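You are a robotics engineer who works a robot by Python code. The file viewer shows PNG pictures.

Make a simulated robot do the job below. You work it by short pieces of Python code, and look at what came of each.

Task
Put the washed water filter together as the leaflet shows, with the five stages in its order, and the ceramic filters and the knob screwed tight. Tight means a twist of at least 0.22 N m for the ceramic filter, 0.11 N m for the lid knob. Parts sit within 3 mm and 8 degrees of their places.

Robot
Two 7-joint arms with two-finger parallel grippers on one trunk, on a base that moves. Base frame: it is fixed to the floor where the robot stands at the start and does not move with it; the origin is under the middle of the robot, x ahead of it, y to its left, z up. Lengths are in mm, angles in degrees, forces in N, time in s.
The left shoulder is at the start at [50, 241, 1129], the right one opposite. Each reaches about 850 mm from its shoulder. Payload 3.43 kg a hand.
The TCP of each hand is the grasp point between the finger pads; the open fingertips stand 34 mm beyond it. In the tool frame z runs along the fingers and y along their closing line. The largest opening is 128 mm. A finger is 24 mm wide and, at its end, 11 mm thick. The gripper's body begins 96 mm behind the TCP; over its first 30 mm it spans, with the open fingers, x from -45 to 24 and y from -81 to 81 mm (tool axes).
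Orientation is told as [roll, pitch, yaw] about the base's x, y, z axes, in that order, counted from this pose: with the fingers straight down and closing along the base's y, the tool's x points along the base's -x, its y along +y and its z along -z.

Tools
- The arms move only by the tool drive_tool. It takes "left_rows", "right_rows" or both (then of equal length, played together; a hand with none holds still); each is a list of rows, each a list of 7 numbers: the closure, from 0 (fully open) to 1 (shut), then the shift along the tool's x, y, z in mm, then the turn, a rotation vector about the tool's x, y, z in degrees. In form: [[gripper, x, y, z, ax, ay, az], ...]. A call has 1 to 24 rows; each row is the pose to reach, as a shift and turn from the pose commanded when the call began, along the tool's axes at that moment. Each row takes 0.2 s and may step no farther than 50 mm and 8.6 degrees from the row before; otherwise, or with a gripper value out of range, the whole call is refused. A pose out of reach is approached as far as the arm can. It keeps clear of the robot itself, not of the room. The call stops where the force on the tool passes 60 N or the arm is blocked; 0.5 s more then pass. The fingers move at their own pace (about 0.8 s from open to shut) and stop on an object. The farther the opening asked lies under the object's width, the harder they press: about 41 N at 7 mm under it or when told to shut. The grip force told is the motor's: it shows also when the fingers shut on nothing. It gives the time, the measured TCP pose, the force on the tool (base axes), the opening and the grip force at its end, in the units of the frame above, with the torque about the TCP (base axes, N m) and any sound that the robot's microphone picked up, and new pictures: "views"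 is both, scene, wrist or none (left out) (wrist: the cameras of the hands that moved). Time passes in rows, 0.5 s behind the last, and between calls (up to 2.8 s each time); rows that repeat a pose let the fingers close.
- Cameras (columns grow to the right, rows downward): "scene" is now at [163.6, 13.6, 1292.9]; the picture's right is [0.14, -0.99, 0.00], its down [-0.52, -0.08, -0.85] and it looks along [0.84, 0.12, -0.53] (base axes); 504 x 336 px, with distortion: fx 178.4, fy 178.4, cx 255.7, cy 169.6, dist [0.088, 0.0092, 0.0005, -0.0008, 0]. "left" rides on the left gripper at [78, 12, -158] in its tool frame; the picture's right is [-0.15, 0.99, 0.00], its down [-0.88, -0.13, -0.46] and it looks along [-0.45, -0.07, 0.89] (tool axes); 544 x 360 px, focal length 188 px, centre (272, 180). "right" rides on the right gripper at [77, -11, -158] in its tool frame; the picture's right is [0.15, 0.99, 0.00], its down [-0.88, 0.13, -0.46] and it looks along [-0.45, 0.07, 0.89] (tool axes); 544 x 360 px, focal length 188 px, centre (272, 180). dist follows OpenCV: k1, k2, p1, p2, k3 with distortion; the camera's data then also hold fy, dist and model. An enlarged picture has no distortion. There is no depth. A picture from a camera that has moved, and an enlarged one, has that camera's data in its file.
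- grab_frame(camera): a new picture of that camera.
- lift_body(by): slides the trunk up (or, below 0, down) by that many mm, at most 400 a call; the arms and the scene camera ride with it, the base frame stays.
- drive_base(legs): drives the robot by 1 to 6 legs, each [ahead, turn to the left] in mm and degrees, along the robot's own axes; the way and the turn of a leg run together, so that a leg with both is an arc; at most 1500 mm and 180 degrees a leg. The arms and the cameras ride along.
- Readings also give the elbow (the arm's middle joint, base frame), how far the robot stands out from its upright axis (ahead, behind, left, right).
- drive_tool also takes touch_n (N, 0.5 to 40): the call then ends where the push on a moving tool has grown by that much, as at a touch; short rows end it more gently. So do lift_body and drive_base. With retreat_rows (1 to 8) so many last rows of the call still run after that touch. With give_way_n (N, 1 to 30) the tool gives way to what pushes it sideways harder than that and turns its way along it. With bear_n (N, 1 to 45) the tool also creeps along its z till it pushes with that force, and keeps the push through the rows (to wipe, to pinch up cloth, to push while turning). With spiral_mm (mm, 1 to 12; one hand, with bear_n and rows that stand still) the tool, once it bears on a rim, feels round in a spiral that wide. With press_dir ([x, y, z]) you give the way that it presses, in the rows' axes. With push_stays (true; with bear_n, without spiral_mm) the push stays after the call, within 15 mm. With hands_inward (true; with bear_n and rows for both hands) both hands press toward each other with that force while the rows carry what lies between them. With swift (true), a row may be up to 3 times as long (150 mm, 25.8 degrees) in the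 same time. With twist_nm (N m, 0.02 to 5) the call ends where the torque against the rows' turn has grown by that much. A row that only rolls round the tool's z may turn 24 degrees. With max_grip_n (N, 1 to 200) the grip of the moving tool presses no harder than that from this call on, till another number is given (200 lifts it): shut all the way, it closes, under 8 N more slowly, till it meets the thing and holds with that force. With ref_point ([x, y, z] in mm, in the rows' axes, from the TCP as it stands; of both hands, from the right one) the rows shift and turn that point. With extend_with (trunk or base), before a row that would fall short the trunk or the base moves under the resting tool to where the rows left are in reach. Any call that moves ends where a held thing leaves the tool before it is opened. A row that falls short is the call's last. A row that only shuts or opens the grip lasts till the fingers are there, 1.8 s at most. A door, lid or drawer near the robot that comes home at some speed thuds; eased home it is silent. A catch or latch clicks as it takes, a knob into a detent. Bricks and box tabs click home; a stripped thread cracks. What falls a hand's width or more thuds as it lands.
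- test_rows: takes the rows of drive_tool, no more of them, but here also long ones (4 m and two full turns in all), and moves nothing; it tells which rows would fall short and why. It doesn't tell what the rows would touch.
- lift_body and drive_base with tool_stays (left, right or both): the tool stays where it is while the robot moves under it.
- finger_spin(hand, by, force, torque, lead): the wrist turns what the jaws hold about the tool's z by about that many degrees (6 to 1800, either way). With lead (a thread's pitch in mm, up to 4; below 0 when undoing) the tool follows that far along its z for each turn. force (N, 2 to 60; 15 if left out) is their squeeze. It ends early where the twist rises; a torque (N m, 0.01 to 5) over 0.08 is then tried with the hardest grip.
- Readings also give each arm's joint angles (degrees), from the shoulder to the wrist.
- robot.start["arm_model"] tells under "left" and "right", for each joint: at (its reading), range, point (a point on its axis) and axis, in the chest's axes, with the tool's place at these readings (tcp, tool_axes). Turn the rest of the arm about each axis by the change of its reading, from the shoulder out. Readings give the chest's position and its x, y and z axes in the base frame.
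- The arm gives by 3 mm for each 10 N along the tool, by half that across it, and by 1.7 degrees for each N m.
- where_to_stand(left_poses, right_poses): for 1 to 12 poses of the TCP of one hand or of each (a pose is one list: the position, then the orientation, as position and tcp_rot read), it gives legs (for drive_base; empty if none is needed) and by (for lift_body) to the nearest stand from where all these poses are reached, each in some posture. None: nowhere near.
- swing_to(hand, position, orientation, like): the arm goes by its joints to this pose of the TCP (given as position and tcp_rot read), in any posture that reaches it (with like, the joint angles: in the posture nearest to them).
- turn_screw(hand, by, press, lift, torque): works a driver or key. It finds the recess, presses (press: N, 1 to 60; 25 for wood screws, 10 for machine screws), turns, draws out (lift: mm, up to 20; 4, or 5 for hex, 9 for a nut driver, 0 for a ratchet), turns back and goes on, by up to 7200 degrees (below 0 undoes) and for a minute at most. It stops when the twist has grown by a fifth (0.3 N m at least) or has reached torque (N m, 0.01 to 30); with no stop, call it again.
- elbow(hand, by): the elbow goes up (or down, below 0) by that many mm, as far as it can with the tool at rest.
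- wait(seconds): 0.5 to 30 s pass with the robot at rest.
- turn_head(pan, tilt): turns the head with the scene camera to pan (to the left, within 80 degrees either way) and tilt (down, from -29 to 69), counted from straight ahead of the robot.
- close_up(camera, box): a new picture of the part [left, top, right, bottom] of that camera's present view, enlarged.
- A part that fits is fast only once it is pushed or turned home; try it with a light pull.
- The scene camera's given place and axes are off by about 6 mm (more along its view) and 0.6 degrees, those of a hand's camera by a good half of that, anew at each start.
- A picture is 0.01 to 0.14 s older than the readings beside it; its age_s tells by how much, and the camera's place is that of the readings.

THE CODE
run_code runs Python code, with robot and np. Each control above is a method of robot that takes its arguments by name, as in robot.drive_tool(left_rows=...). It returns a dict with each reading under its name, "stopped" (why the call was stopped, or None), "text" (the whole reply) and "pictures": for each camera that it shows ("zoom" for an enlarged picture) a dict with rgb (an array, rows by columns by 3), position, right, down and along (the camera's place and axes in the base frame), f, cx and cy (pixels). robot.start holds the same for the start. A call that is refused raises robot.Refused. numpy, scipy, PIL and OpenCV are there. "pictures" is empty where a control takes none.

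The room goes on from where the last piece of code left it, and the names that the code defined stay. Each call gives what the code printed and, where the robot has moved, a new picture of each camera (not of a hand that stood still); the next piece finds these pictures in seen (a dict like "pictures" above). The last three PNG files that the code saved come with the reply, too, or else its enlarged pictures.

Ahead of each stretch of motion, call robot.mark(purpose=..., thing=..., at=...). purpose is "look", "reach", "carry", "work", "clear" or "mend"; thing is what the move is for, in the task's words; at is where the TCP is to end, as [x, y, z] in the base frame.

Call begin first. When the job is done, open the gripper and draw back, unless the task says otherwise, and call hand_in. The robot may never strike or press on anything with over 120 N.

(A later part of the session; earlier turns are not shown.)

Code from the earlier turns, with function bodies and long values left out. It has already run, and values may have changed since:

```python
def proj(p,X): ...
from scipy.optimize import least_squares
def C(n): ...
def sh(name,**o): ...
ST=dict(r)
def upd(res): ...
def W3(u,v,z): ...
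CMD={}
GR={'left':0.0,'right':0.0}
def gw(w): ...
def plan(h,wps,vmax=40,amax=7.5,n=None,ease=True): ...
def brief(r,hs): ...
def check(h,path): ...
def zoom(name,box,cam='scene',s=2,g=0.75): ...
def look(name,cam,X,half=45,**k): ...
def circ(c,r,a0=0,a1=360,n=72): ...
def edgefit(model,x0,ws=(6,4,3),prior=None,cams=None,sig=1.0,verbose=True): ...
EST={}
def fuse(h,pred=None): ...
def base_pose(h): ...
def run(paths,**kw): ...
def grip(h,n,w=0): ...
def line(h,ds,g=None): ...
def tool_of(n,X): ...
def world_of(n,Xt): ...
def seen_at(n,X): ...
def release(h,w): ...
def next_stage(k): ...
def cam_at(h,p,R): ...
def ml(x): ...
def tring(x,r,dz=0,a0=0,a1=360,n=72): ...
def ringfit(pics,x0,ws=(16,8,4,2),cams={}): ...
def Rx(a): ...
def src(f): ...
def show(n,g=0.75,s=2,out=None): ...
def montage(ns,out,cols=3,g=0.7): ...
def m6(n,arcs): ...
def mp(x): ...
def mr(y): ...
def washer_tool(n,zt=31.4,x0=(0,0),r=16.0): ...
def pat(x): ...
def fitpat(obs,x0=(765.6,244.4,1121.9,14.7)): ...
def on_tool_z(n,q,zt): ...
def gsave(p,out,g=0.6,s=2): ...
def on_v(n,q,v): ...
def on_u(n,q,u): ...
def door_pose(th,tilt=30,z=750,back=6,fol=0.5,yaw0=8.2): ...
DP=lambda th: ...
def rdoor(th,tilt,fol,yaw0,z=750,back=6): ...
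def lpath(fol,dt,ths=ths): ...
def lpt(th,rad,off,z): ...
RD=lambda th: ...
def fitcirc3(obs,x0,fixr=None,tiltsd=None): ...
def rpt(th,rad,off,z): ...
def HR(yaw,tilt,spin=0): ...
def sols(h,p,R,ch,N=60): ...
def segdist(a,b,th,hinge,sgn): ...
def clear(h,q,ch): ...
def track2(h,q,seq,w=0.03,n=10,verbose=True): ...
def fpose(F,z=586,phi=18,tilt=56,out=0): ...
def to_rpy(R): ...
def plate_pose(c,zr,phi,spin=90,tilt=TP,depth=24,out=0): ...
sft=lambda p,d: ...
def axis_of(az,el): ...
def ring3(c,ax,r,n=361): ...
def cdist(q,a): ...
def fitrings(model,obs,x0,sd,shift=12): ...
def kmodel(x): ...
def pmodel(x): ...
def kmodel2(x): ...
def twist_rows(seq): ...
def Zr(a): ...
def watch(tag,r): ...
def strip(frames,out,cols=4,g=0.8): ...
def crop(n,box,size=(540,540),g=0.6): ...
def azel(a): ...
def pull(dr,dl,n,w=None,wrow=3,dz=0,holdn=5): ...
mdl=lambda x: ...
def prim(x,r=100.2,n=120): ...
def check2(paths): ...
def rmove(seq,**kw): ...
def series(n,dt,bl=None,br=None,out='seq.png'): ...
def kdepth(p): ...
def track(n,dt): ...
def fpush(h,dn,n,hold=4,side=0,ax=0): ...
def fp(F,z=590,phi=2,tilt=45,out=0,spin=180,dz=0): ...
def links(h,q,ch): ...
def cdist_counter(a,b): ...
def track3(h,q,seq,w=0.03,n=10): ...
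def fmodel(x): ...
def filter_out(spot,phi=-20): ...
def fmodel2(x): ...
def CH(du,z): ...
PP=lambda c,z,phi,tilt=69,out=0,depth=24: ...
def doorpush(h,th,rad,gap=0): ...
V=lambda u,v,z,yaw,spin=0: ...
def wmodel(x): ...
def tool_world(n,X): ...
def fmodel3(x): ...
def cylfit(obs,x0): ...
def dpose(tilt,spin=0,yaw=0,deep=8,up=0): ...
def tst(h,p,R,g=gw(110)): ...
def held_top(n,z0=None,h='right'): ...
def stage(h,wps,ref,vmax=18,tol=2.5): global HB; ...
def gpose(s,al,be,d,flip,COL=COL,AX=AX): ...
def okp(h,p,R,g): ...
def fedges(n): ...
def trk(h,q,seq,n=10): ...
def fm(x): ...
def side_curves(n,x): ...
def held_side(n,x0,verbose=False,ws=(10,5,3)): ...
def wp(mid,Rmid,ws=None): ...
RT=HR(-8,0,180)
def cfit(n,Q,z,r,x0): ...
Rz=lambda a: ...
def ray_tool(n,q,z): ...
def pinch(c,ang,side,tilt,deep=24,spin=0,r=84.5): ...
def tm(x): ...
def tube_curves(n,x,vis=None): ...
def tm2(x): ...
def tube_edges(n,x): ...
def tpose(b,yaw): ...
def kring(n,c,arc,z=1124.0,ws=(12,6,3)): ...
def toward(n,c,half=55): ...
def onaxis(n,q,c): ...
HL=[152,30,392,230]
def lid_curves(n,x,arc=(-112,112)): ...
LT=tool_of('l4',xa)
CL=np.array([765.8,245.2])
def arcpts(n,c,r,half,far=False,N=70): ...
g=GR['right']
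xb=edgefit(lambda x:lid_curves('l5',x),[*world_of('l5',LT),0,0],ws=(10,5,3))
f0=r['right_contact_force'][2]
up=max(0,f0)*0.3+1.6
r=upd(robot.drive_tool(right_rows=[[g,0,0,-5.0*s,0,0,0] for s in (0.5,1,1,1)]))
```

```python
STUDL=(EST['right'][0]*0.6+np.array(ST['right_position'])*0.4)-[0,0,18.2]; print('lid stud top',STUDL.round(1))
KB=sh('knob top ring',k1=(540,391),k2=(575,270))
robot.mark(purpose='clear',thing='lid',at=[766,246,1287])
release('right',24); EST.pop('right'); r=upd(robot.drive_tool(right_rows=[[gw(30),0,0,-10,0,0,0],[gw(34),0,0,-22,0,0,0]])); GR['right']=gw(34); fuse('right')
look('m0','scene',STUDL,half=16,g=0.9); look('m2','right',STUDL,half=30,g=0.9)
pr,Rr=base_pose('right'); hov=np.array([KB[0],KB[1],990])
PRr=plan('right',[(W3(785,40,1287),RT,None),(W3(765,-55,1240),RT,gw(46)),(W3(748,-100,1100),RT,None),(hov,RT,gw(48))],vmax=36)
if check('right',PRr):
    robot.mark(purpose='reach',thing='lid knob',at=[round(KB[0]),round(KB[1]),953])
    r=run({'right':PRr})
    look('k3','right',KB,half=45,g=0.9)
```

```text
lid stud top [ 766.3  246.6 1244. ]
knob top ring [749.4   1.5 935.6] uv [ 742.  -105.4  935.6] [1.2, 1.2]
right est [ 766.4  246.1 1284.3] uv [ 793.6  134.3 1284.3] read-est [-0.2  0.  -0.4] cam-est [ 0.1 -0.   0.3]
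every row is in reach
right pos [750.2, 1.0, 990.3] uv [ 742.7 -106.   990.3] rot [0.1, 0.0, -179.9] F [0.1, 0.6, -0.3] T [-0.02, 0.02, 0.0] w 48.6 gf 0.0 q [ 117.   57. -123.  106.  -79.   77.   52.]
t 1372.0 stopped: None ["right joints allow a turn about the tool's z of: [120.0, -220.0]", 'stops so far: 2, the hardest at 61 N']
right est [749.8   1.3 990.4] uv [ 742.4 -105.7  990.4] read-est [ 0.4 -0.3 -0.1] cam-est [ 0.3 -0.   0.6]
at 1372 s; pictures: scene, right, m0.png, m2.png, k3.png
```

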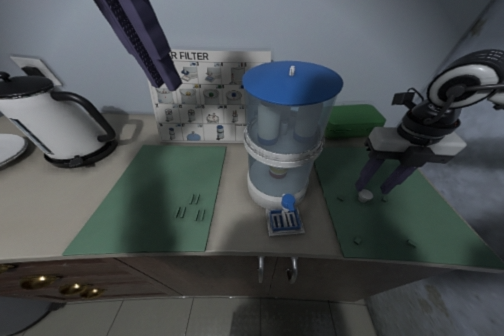

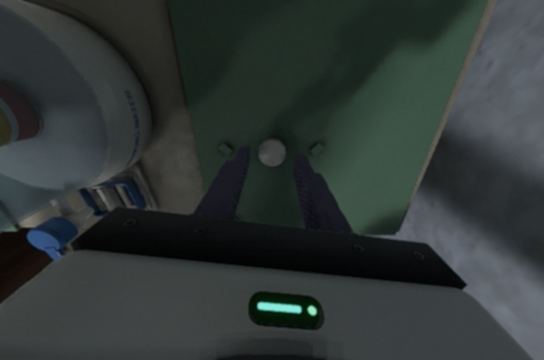

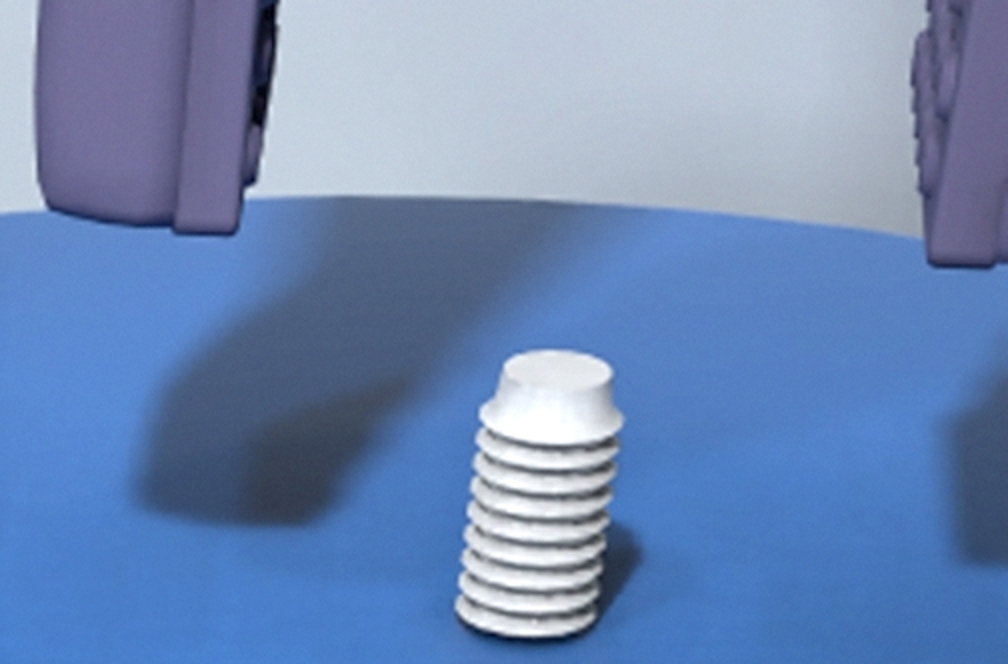

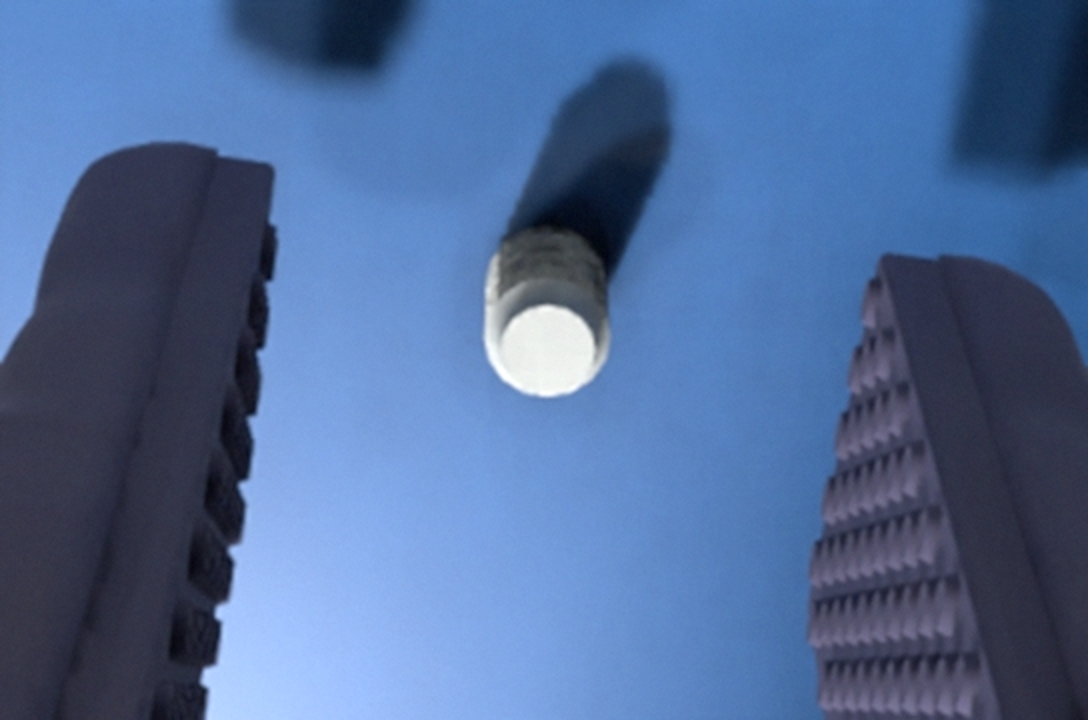

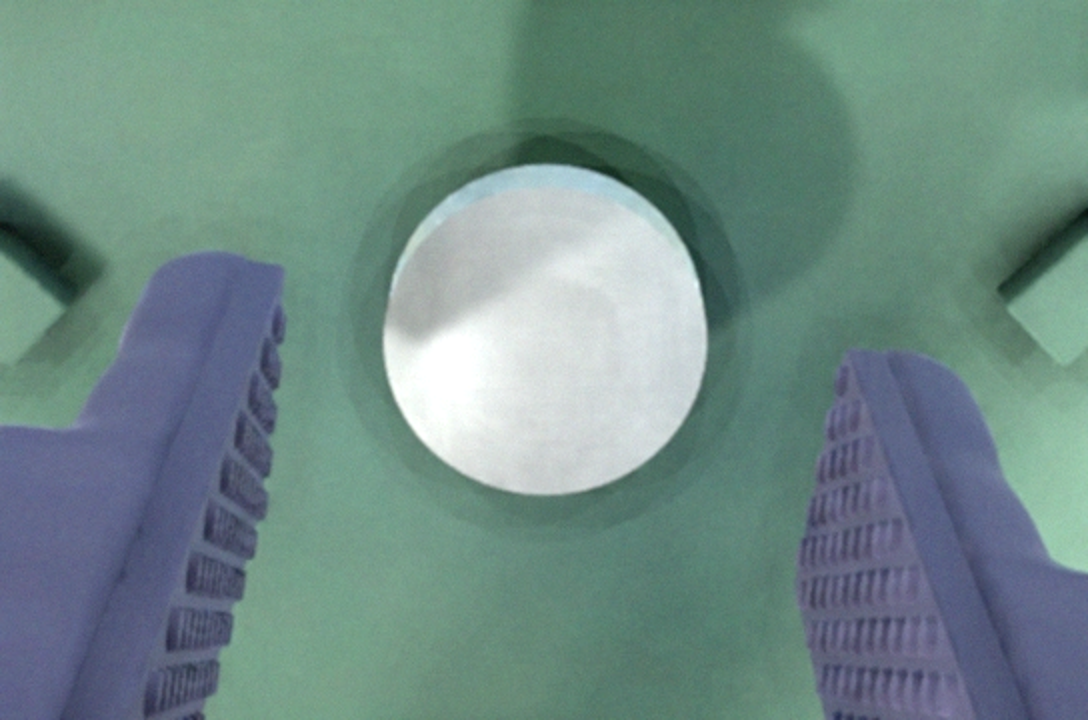

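```python
sT=sh('stud',m0=(558,371),m2=(548,350))
def zat(n,row,c,ref): 
    return least_squares(lambda z:(proj(C(n),[c[0],c[1],z[0]])[0][1]*2-row)-(proj(C(n),c)[0][1]*2-ref),[c[2]-5]).x[0]
z1,z2=zat('m0',415,sT,371),zat('m0',606,sT,371); print('crests',z1,z2,'pitch',(z1-z2)/8)
xk=edgefit(lambda x:[('k3',circ([x[0],x[1],935.3],x[2],60,300))],[KB[0],KB[1],16],ws=(12,6,3))
xk3=edgefit(lambda x:[('k3',circ(x,16.0,60,300))],[KB[0],KB[1],935.3],ws=(12,6,3))
kc=seen_at('k3',[xk[0],xk[1],935.3]); print(kc.round(1),tool_of('k3',[xk[0],xk[1],935.3]).round(1))
tg=np.array([kc[0],kc[1],954.0])
r=run({'right':plan('right',[(tg,RT,gw(42))],n=5)})
grip('right',12,w=18)
HK=[227,125,317,185]
def held_knob(n,x0=(0,0,18.7)):
    return edgefit(lambda x:[(n,np.array([world_of(n,x+16*np.array([np.cos(a),np.sin(a),0])) for a in np.radians(np.arange(110,251,4))])),(n,np.array([world_of(n,x+[0,0,8.2]+16*np.array([np.cos(a),np.sin(a),0])) for a in np.radians(np.arange(-60,61,4))]))],np.array(x0,float),ws=(12,6,3),prior=[20,20,1.0])
zoom('k4',HK,'right',g=0.9); kt=held_knob('k4')
look('k5','scene',KB,half=18,g=0.9)
```

```text
stud [ 765.9  245.1 1241.8] uv [ 793.   133.4 1241.8] [1.2, 1.2]
crests 1239.5547651876034 1229.5256573631393 pitch 1.2536384780580079
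fit [750.72   1.96  16.09] med res 0.04
fit [751.13   2.02 936.48] med res 0.04
[750.4   1.9 934.7] [ 0.6 -0.6 55.7]
right pos [752.2, -0.5, 954.2] uv [ 744.4 -107.8  954.2] rot [0.1, 0.0, -179.3] F [-0.1, 0.0, -1.0] T [0.02, 0.02, -0.01] w 42.1 gf 0.0 q [ 112.   56. -124.  105.  -82.   73.   52.]
t 1373.3 stopped: None ["right joints allow a turn about the tool's z of: [120.0, -220.0]", 'stops so far: 2, the hardest at 61 N']
right est [751.1   1.4 954.2] uv [ 743.6 -105.8  954.2] read-est [ 1.1 -1.9  0. ] cam-est [0.  0.7 0.2]
right pos [752.1, 0.8, 955.3] uv [ 744.5 -106.5  955.3] rot [0.1, 0.0, -179.4] F [0.8, 0.1, -0.3] T [-0.02, 0.01, -0.04] w 30.9 gf 10.6 q [ 112.   56. -124.  105.  -82.   73.   52.]
t 1374.7 stopped: None ["right joints allow a turn about the tool's z of: [120.0, -220.0]", 'stops so far: 2, the hardest at 61 N']
fit [-0.24 -0.36 19.47] med res 0.01
at 1375 s; pictures: scene, right, k4.png, k5.png
```

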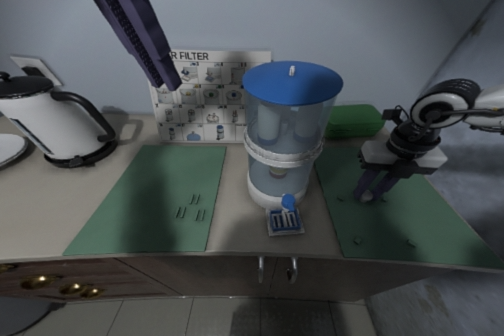

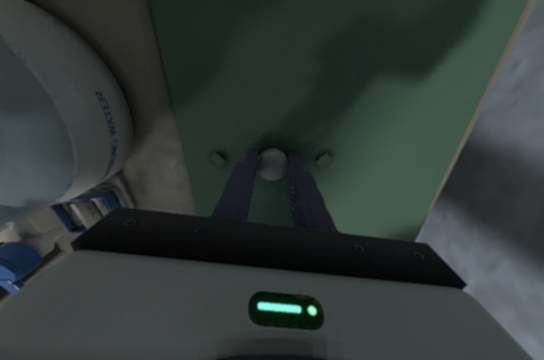

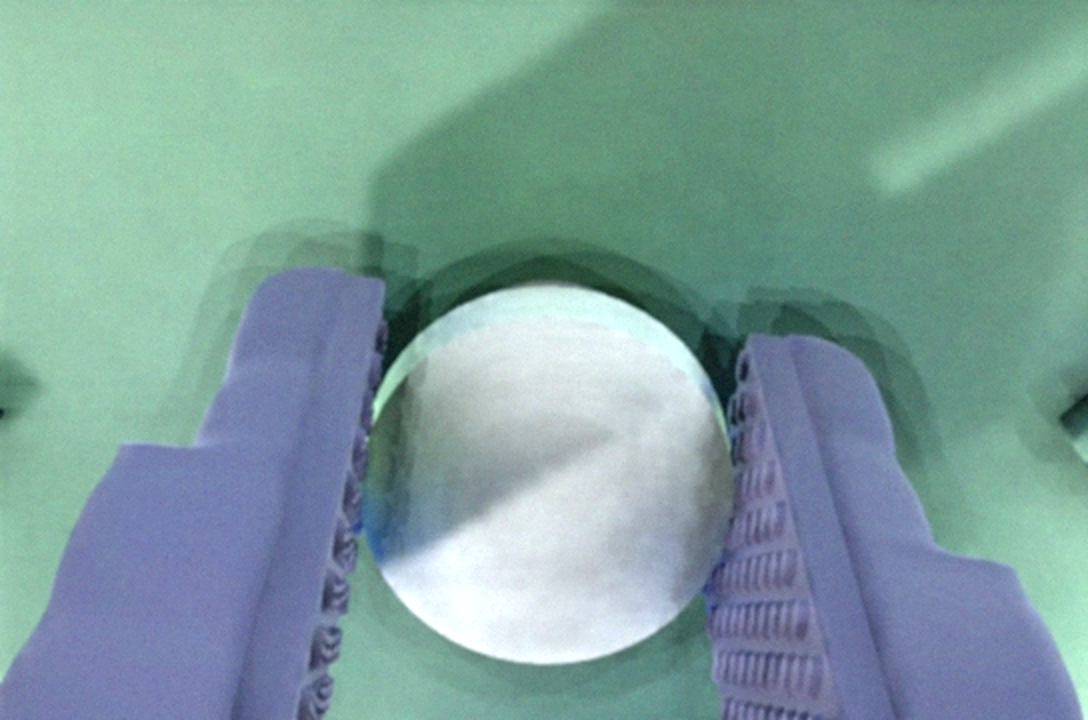

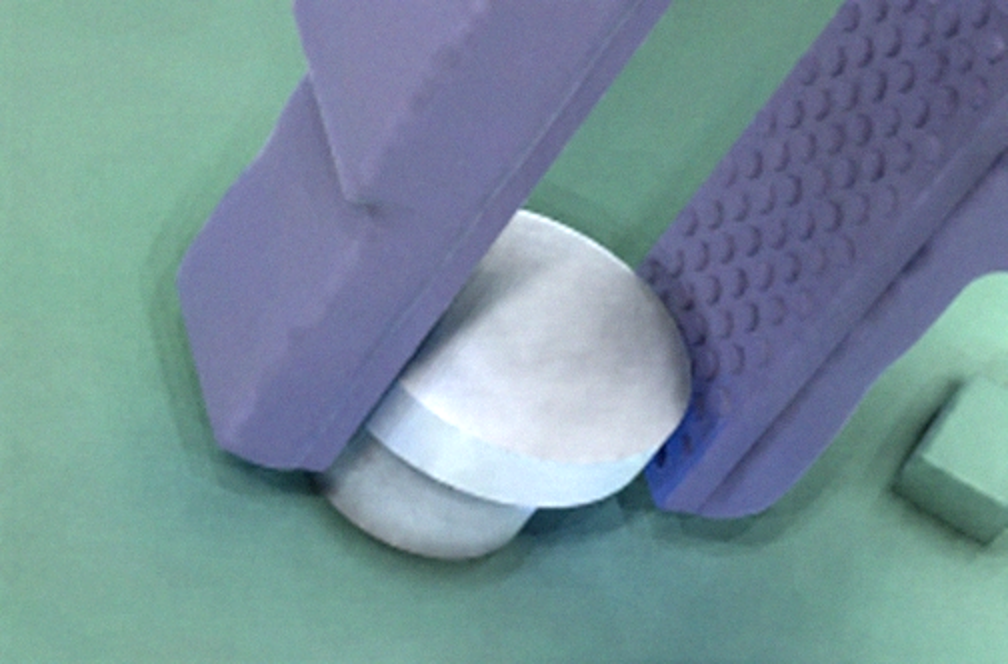

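```python
pr,Rr=base_pose('right'); hv=np.array([766.4,246.3,1293.0])
PRr=plan('right',[(pr+[0,0,40],RT,None),(W3(752,-92,1160),RT,None),(W3(772,-45,1275),RT,None),(W3(787,55,1296),RT,None),(hv,RT,None)],vmax=30)
print(len(PRr))
if check('right',PRr):
    robot.mark(purpose='carry',thing='lid knob',at=[766.4,246.3,1280])
    r=run({'right':PRr})
    zoom('k4',HK,'right',g=0.9); kt2=held_knob('k4',kt)
    look('m0','scene',np.array([766.3,246,1250]),half=22,g=0.9); zoom('l5',HL,'right',g=0.8)
    xb=edgefit(lambda x:[('l5',circ(x,87.7,-100,100,80))],[766,246.5,1223.3],ws=(10,5,3)); print('lid in tool',tool_of('l5',xb).round(1),'stud top',tool_of('l5',xb+[0,0,20.4]).round(1))
```

```text
22
every row is in reach
right pos [766.2, 247.0, 1290.3] uv [ 793.6  135.2 1290.3] rot [0.2, 0.0, -179.8] F [-0.1, 0.2, -0.2] T [0.02, 0.02, 0.02] w 30.9 gf 10.6 q [ 131.    4. -106.   48.  -52.  109.   53.]
t 1379.5 stopped: None ["right joints allow a turn about the tool's z of: [130.0, -230.0]", 'stops so far: 2, the hardest at 61 N']
right est [ 766.   246.5 1291.6] uv [ 793.3  134.8 1291.6] read-est [ 0.2  0.5 -1.3] cam-est [-0.7 -0.  -0.8]
fit [-0.56 -0.29 20.12] med res 0.05
fit [ 764.9   246.09 1223.27] med res 0.01
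lid in tool [-0.4  0.4 67.5] stud top [-0.4  0.4 47.1]
at 1380 s; pictures: scene, right, k4.png, m0.png, l5.png
```

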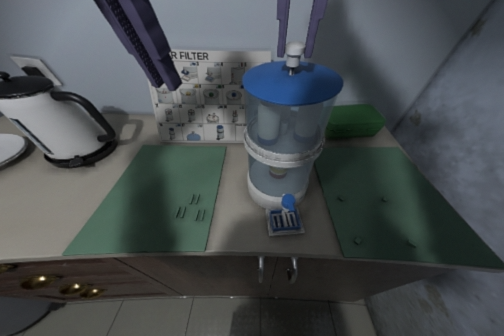

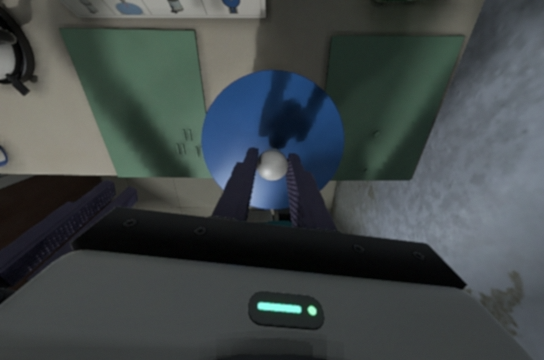

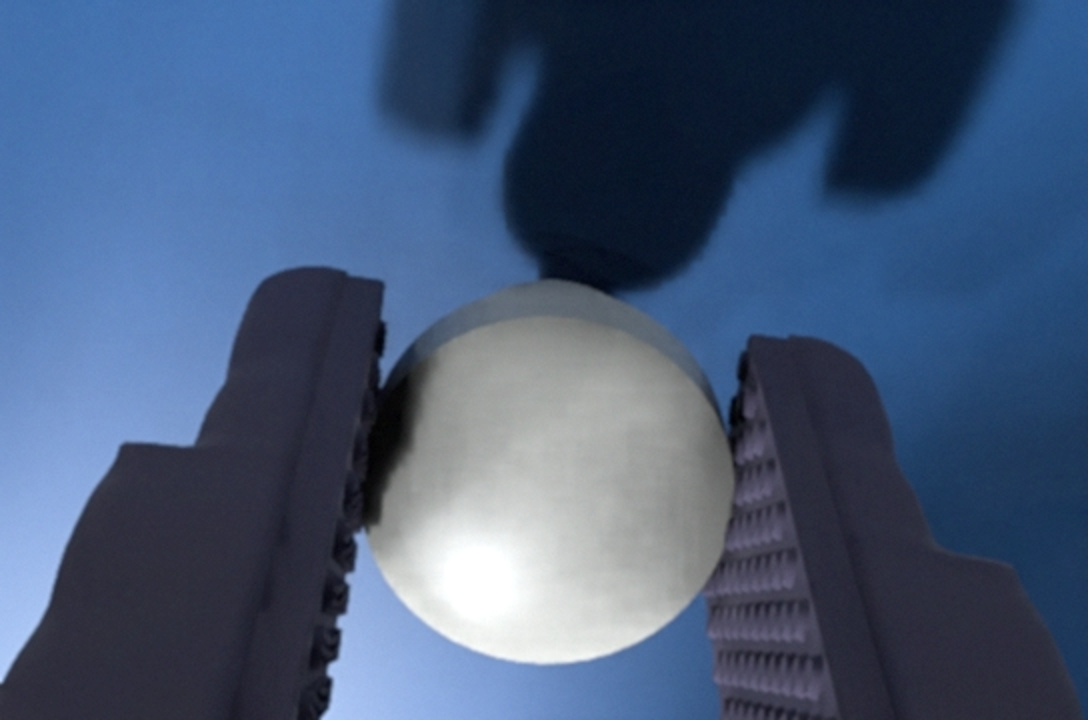

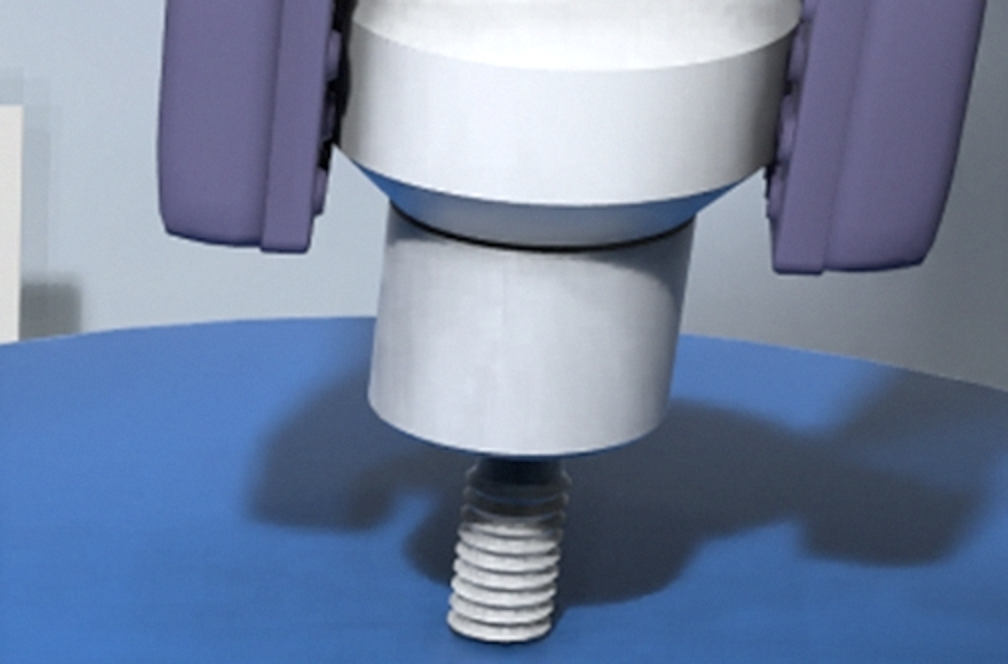

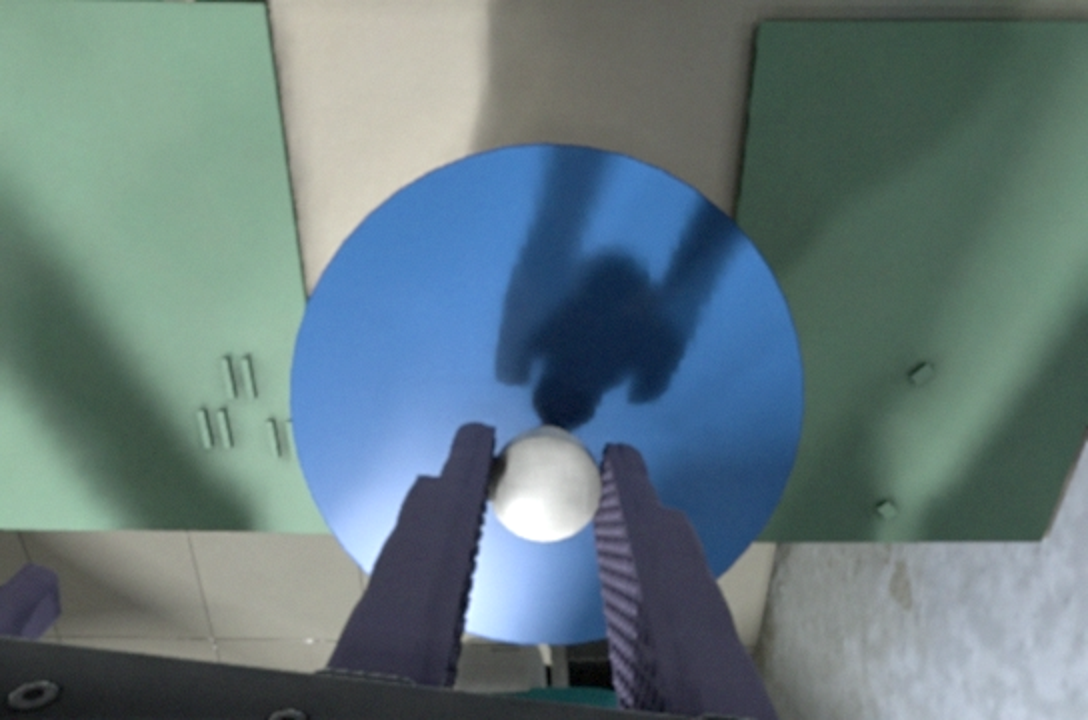

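```python
r=run({'right':line('right',[(0.0,-0.7,-z) for z in (1,2.5,4,6,8,10,12,14,16)])},touch_n=3)
zoom('k4',HK,'right',g=0.9); kt2=held_knob('k4',kt)
look('m0','scene',np.array([766.3,246,1245]),half=22,g=0.9); look('m3','scene',np.array([*(CL+[-84,-5]),1220]),half=20,g=0.8); print(EST['right'][0][2]-25.7-kt2[2])
```

```text
right off by [0.7 0.8 3.5]
right pos [766.7, 246.6, 1279.1] uv [ 794.   134.7 1279.1] rot [0.1, 0.1, -179.8] F [0.1, -0.1, 1.1] T [0.0, -0.05, 0.03] w 30.9 gf 10.2 q [ 131.    6. -106.   51.  -52.  107.   54.]
t 1382.0 stopped: stopped in row 9 (right hand): the force on the tool changed by as much as was asked; the commanded pose now lies on the row's line, as far along as the tool got ["right joints allow a turn about the tool's z of: [130.0, -230.0]", 'stops so far: 2, the hardest at 61 N', "stopped in row 9 (right hand): the force on the tool changed by as much as was asked; the commanded pose now lies on the row's line, as far along as the tool got"]
right est [ 766.2  247.  1279.3] uv [ 793.6  135.2 1279.3] read-est [ 0.5 -0.4 -0.2] cam-est [-0.4  0.3  0.1]
fit [-0.29 -0.32 19.85] med res 0.19
1233.699967493233
at 1382 s; pictures: scene, right, k4.png, m0.png, m3.png
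```

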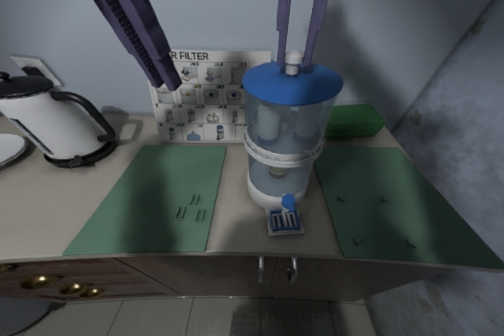

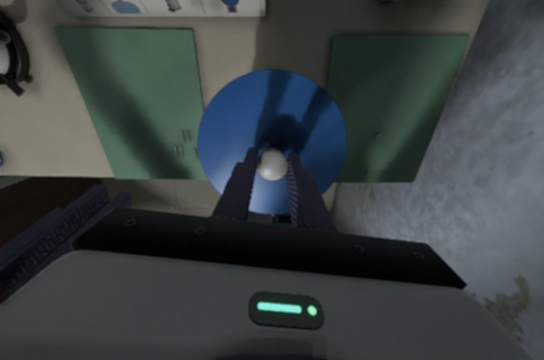

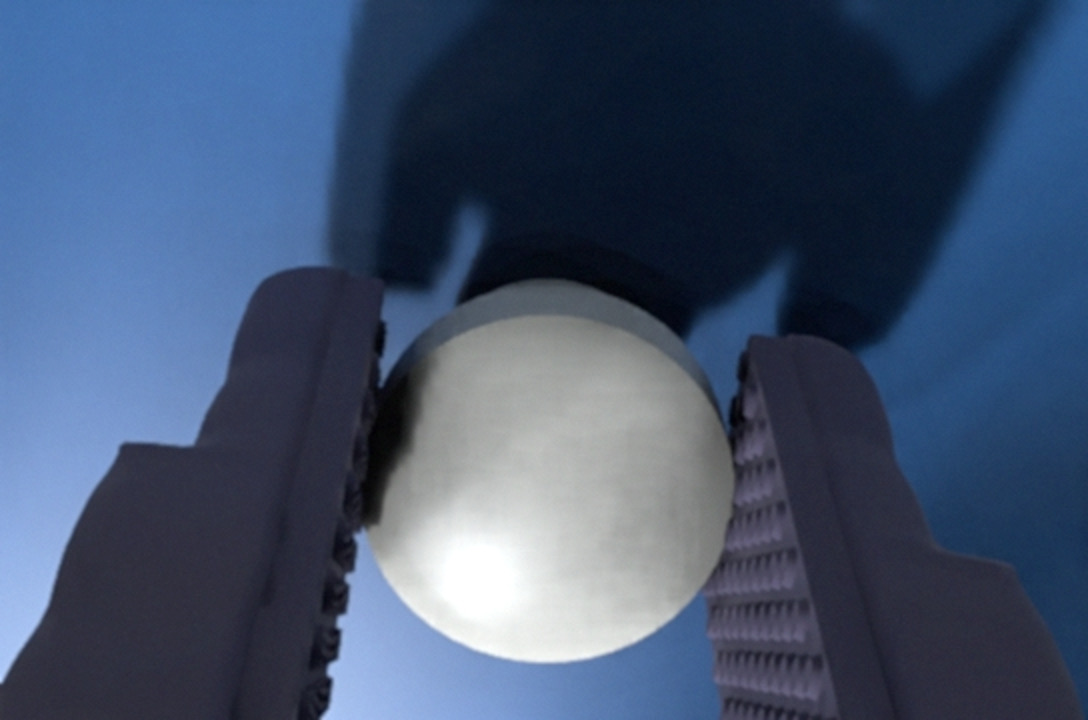

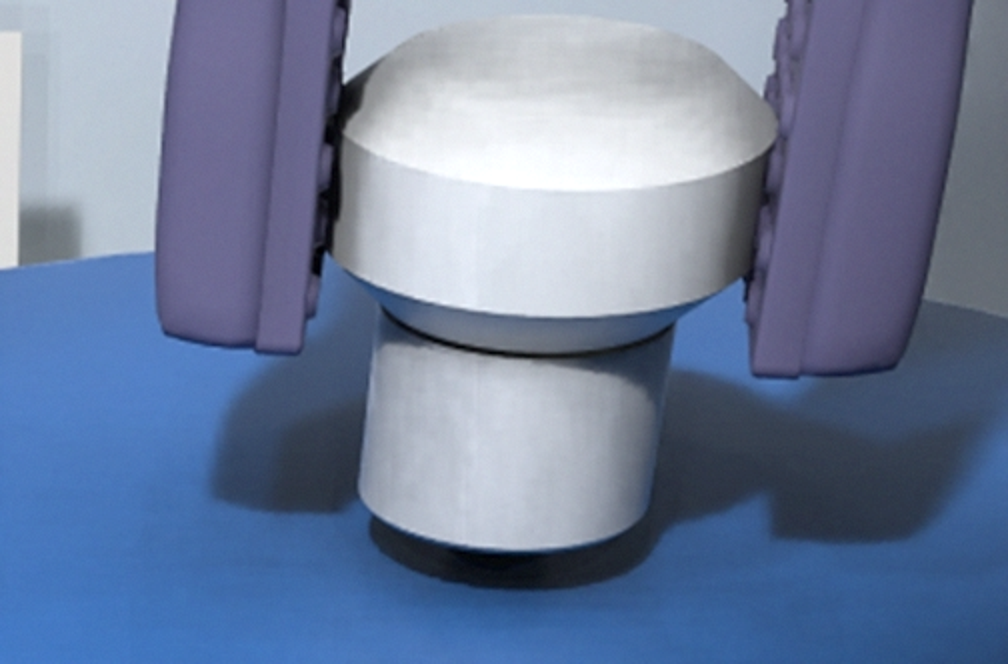

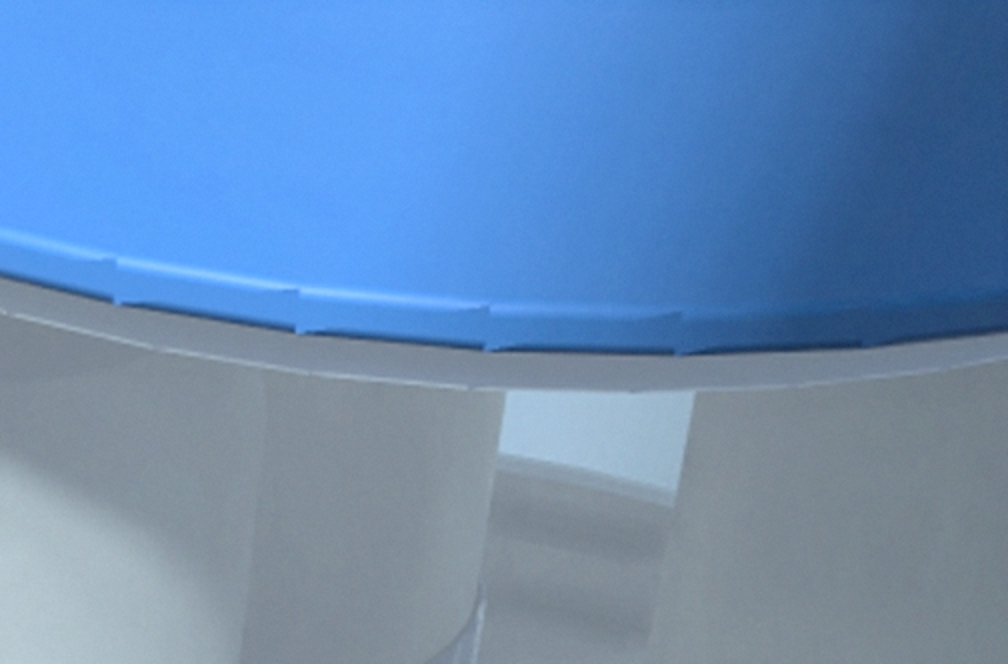

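```python
robot.mark(purpose='work',thing='lid knob',at=[766.4,246.7,1274])
r=upd(robot.finger_spin(hand='right',by=1800,force=10,torque=0.16,lead=1.25)); brief(r,['right'])
EST.clear(); CMD.clear(); fuse('left'); fuse('right'); GR['right']=gw(r['right_gripper_width'])
look('m0','scene',np.array([766.3,246,1245]),half=22,g=0.9); look('m3','scene',np.array([*(CL+[-84,-5]),1220]),half=20,g=0.8); zoom('k4',HK,'right',g=0.9)
```

```text
right pos [766.2, 245.4, 1275.8] uv [ 793.4  133.6 1275.8] rot [0.7, 0.6, 69.4] F [-0.5, 0.7, -0.7] T [0.0, -0.03, 0.02] w 47.6 gf 0.1 q [126.   7. -96.  51. -60. 111. 168.]
t 1441.8 stopped: None ['stops so far: 2, the hardest at 61 N', 'fingers rolled: 1010.0', 'strokes: 7']
left est [ 679.   436.4 1265.7] uv [ 734.4  335.1 1265.7] read-est [-0.4  0.2 -1.2] cam-est [ 0.3 -0.1  0.9]
right est [ 766.   245.4 1276.1] uv [ 793.1  133.7 1276.1] read-est [ 0.2 -0.  -0.3] cam-est [-0.2  0.   0.2]
at 1442 s; pictures: scene, right, m0.png, m3.png, k4.png
```

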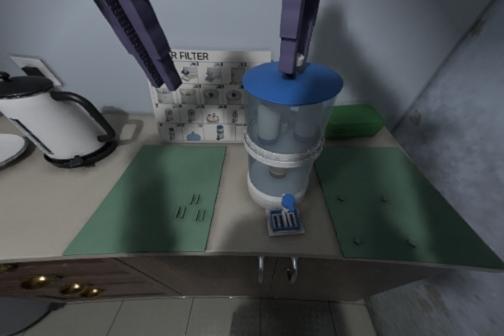

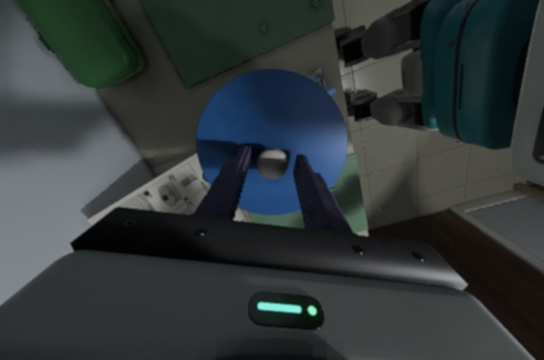

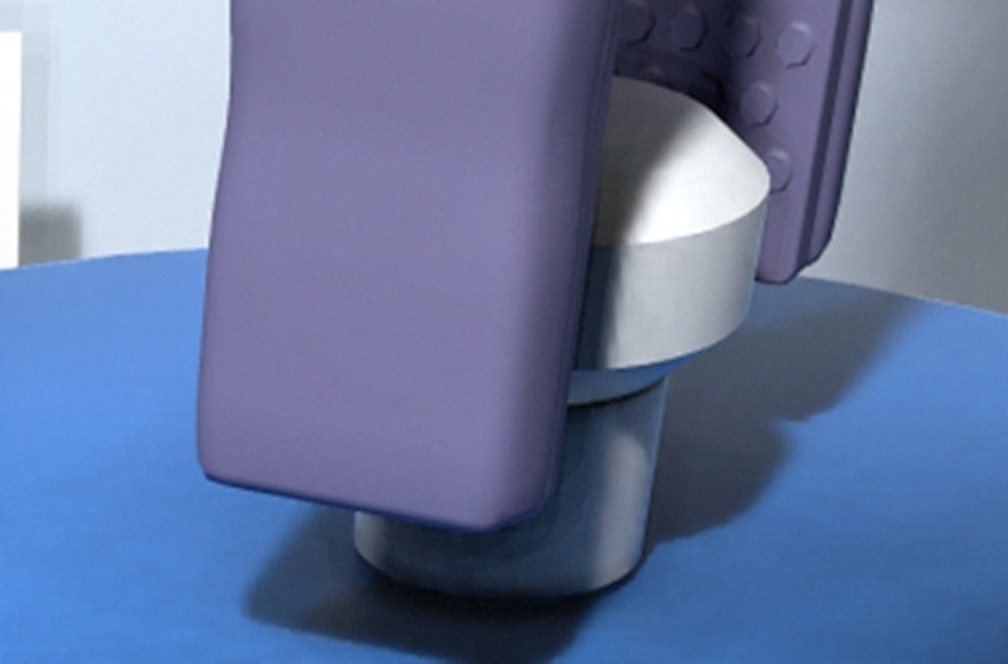

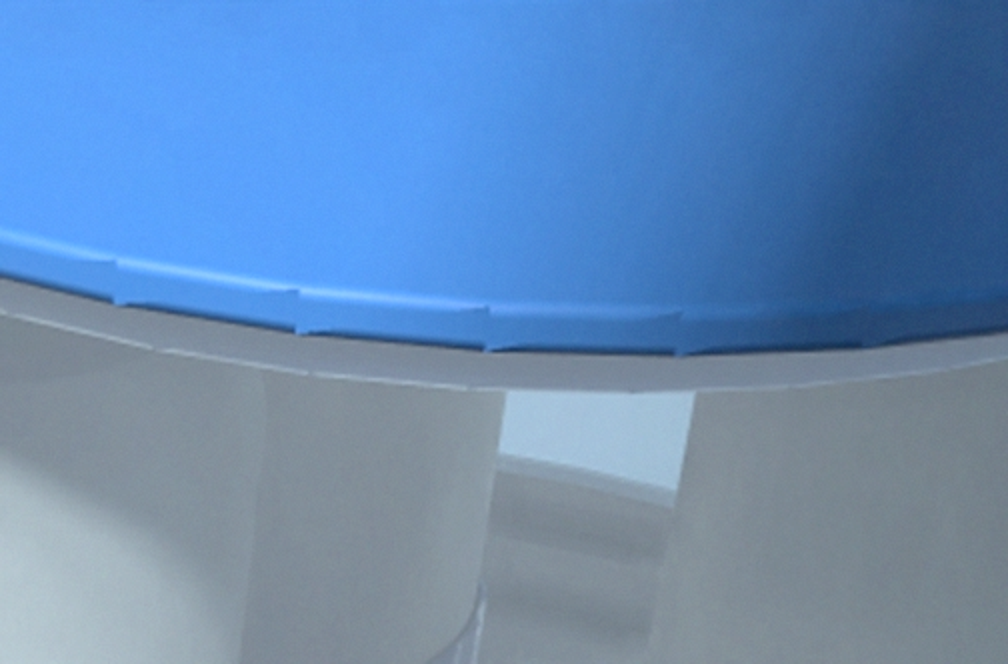

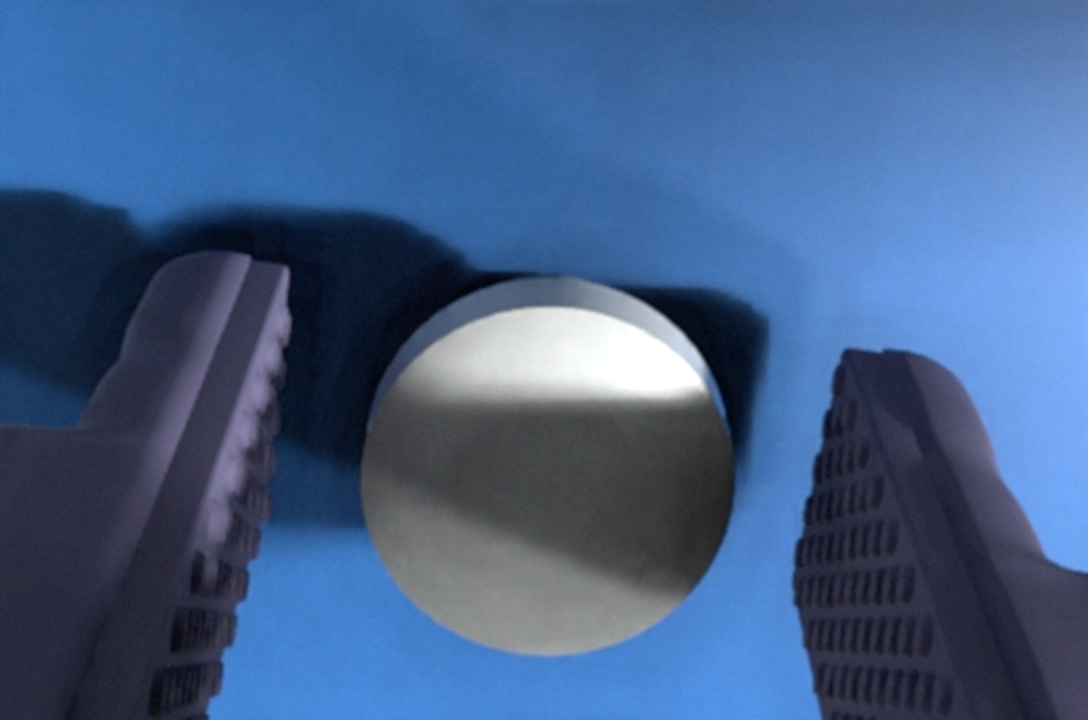

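```python
robot.mark(purpose='work',thing='lid knob',at=[766.2,245.5,1275])
r=upd(robot.finger_spin(hand='right',by=720,force=10,torque=0.16,lead=1.25)); brief(r,['right'])
EST.clear(); CMD.clear(); fuse('left'); fuse('right'); GR['right']=gw(r['right_gripper_width'])
look('m0','scene',np.array([766.3,246,1245]),half=22,g=0.9); look('m3','scene',np.array([*(CL+[-84,-5]),1220]),half=20,g=0.8); zoom('k4',HK,'right',g=0.9)
```

```text
right pos [764.2, 245.7, 1276.8] uv [ 791.4  134.2 1276.8] rot [0.5, -0.5, 163.9] F [-0.4, 0.7, 0.7] T [0.01, 0.03, 0.03] w 47.7 gf 0.0 q [123.   7. -90.  51. -65. 114.  75.]
t 1464.6 stopped: the twist at the wrist rose to the torque asked for ['stops so far: 2, the hardest at 61 N', 'fingers rolled: 64.0', 'strokes: 3', 'stopped: the twist at the wrist rose to the torque asked for']
left est [ 679.   436.4 1265.7] uv [ 734.4  335.1 1265.7] read-est [-0.4  0.2 -1.2] cam-est [ 0.3 -0.1  0.9]
right est [ 764.7  246.1 1276.7] uv [ 792.   134.5 1276.7] read-est [-0.5 -0.4  0.1] cam-est [ 0.4  0.3 -0. ]
at 1465 s; pictures: scene, right, m0.png, m3.png, k4.png
```

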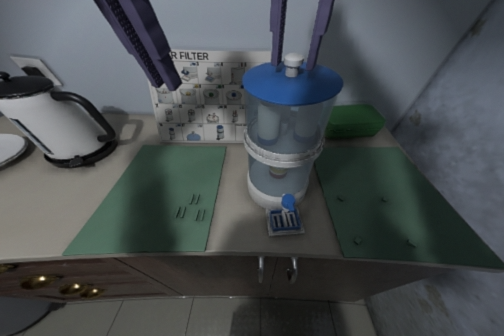

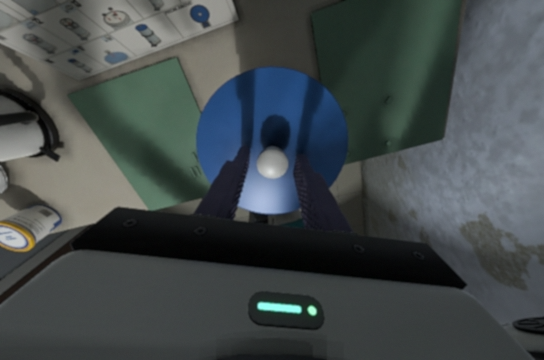

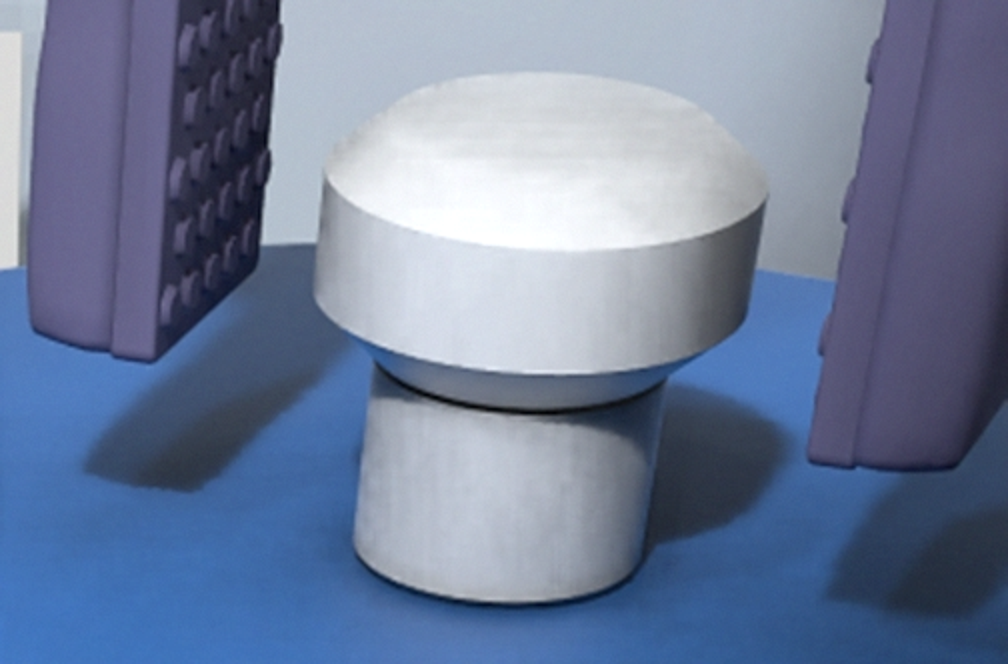

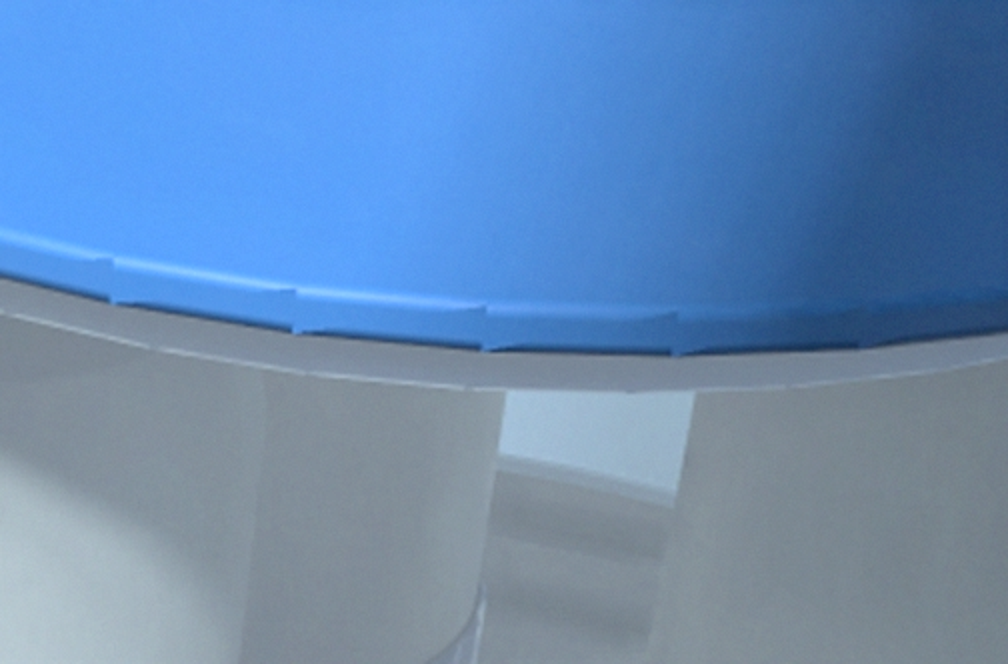

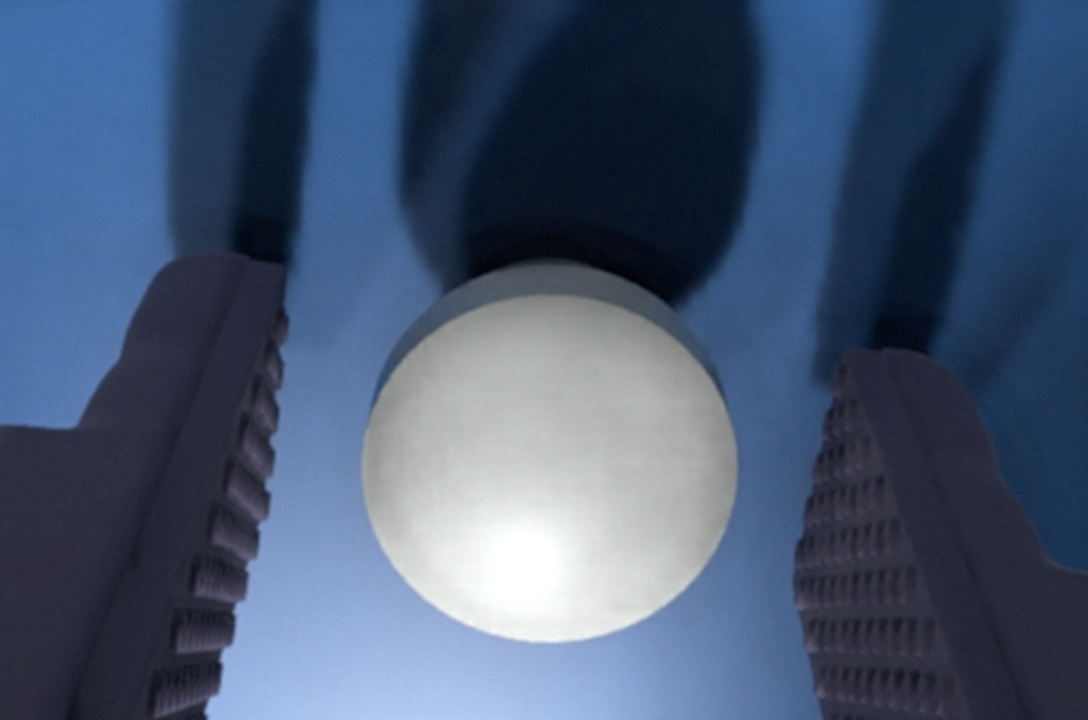

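```python
pr,Rr=base_pose('right'); pl,Rl=base_pose('left')
RE=HR(-10,20,180); pe=W3(700,-75,1215)
PRr=plan('right',[(pr-Rr[:,0]*12+[0,0,16],Rr,gw(60)),(pr-Rr[:,0]*40+[0,0,26]+W3(0,-20,0),HR(-22,4,180),gw(75)),(W3(720,10,1285),HR(-15,12,180),gw(95)),(pe,RE,gw(110))],vmax=28)
PL=plan('left',[(W3(690,385,1200),HR(-35,30,0),gw(110))],n=len(PRr))
if check2({'right':PRr,'left':PL}):
    robot.mark(purpose='clear',thing='water filter',at=pe.round().tolist())
    r=run({'right':PRr,'left':PL})
    zoom('z0',[190,45,390,245],'scene',g=0.8); zoom('z1',[0,100,504,336],'scene',g=0.7)
    look('z2','left',np.array([766,246,1080]),half=150,g=0.8)
```

```text
every row is in reach
right pos [703.7, 28.1, 1215.2] uv [ 700.5  -72.6 1215.2] rot [0.3, 19.8, 178.5] F [-0.7, 1.0, -0.6] T [-0.02, -0.03, 0.01] w 109.9 gf 0.1 q [ 141.   59. -105.  117.  -72.   97.   67.]
left pos [627.9, 480.0, 1200.1] uv [ 689.9  385.5 1200.1] rot [-0.3, -29.9, -26.5] F [-0.6, 0.4, 0.2] T [0.04, 0.02, 0.0] w 115.4 gf 0.0 q [131.  64. -95. 125. 109. -79.  29.]
t 1469.1 stopped: None ["left joints allow a turn about the tool's z of: [200.0, -150.0]", "right joints allow a turn about the tool's z of: [110.0, -240.0]", 'stops so far: 2, the hardest at 61 N']
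right est [ 703.6   26.5 1215.6] uv [ 700.2  -74.1 1215.6] read-est [ 0.1  1.6 -0.4] cam-est [-0.1 -0.   1. ]
left est [ 628.1  479.5 1200.7] uv [ 690.   385.  1200.7] read-est [-0.2  0.5 -0.6] cam-est [ 0.2 -0.5  1.5]
at 1469 s; pictures: scene, right, left, z0.png, z1.png, z2.png
```

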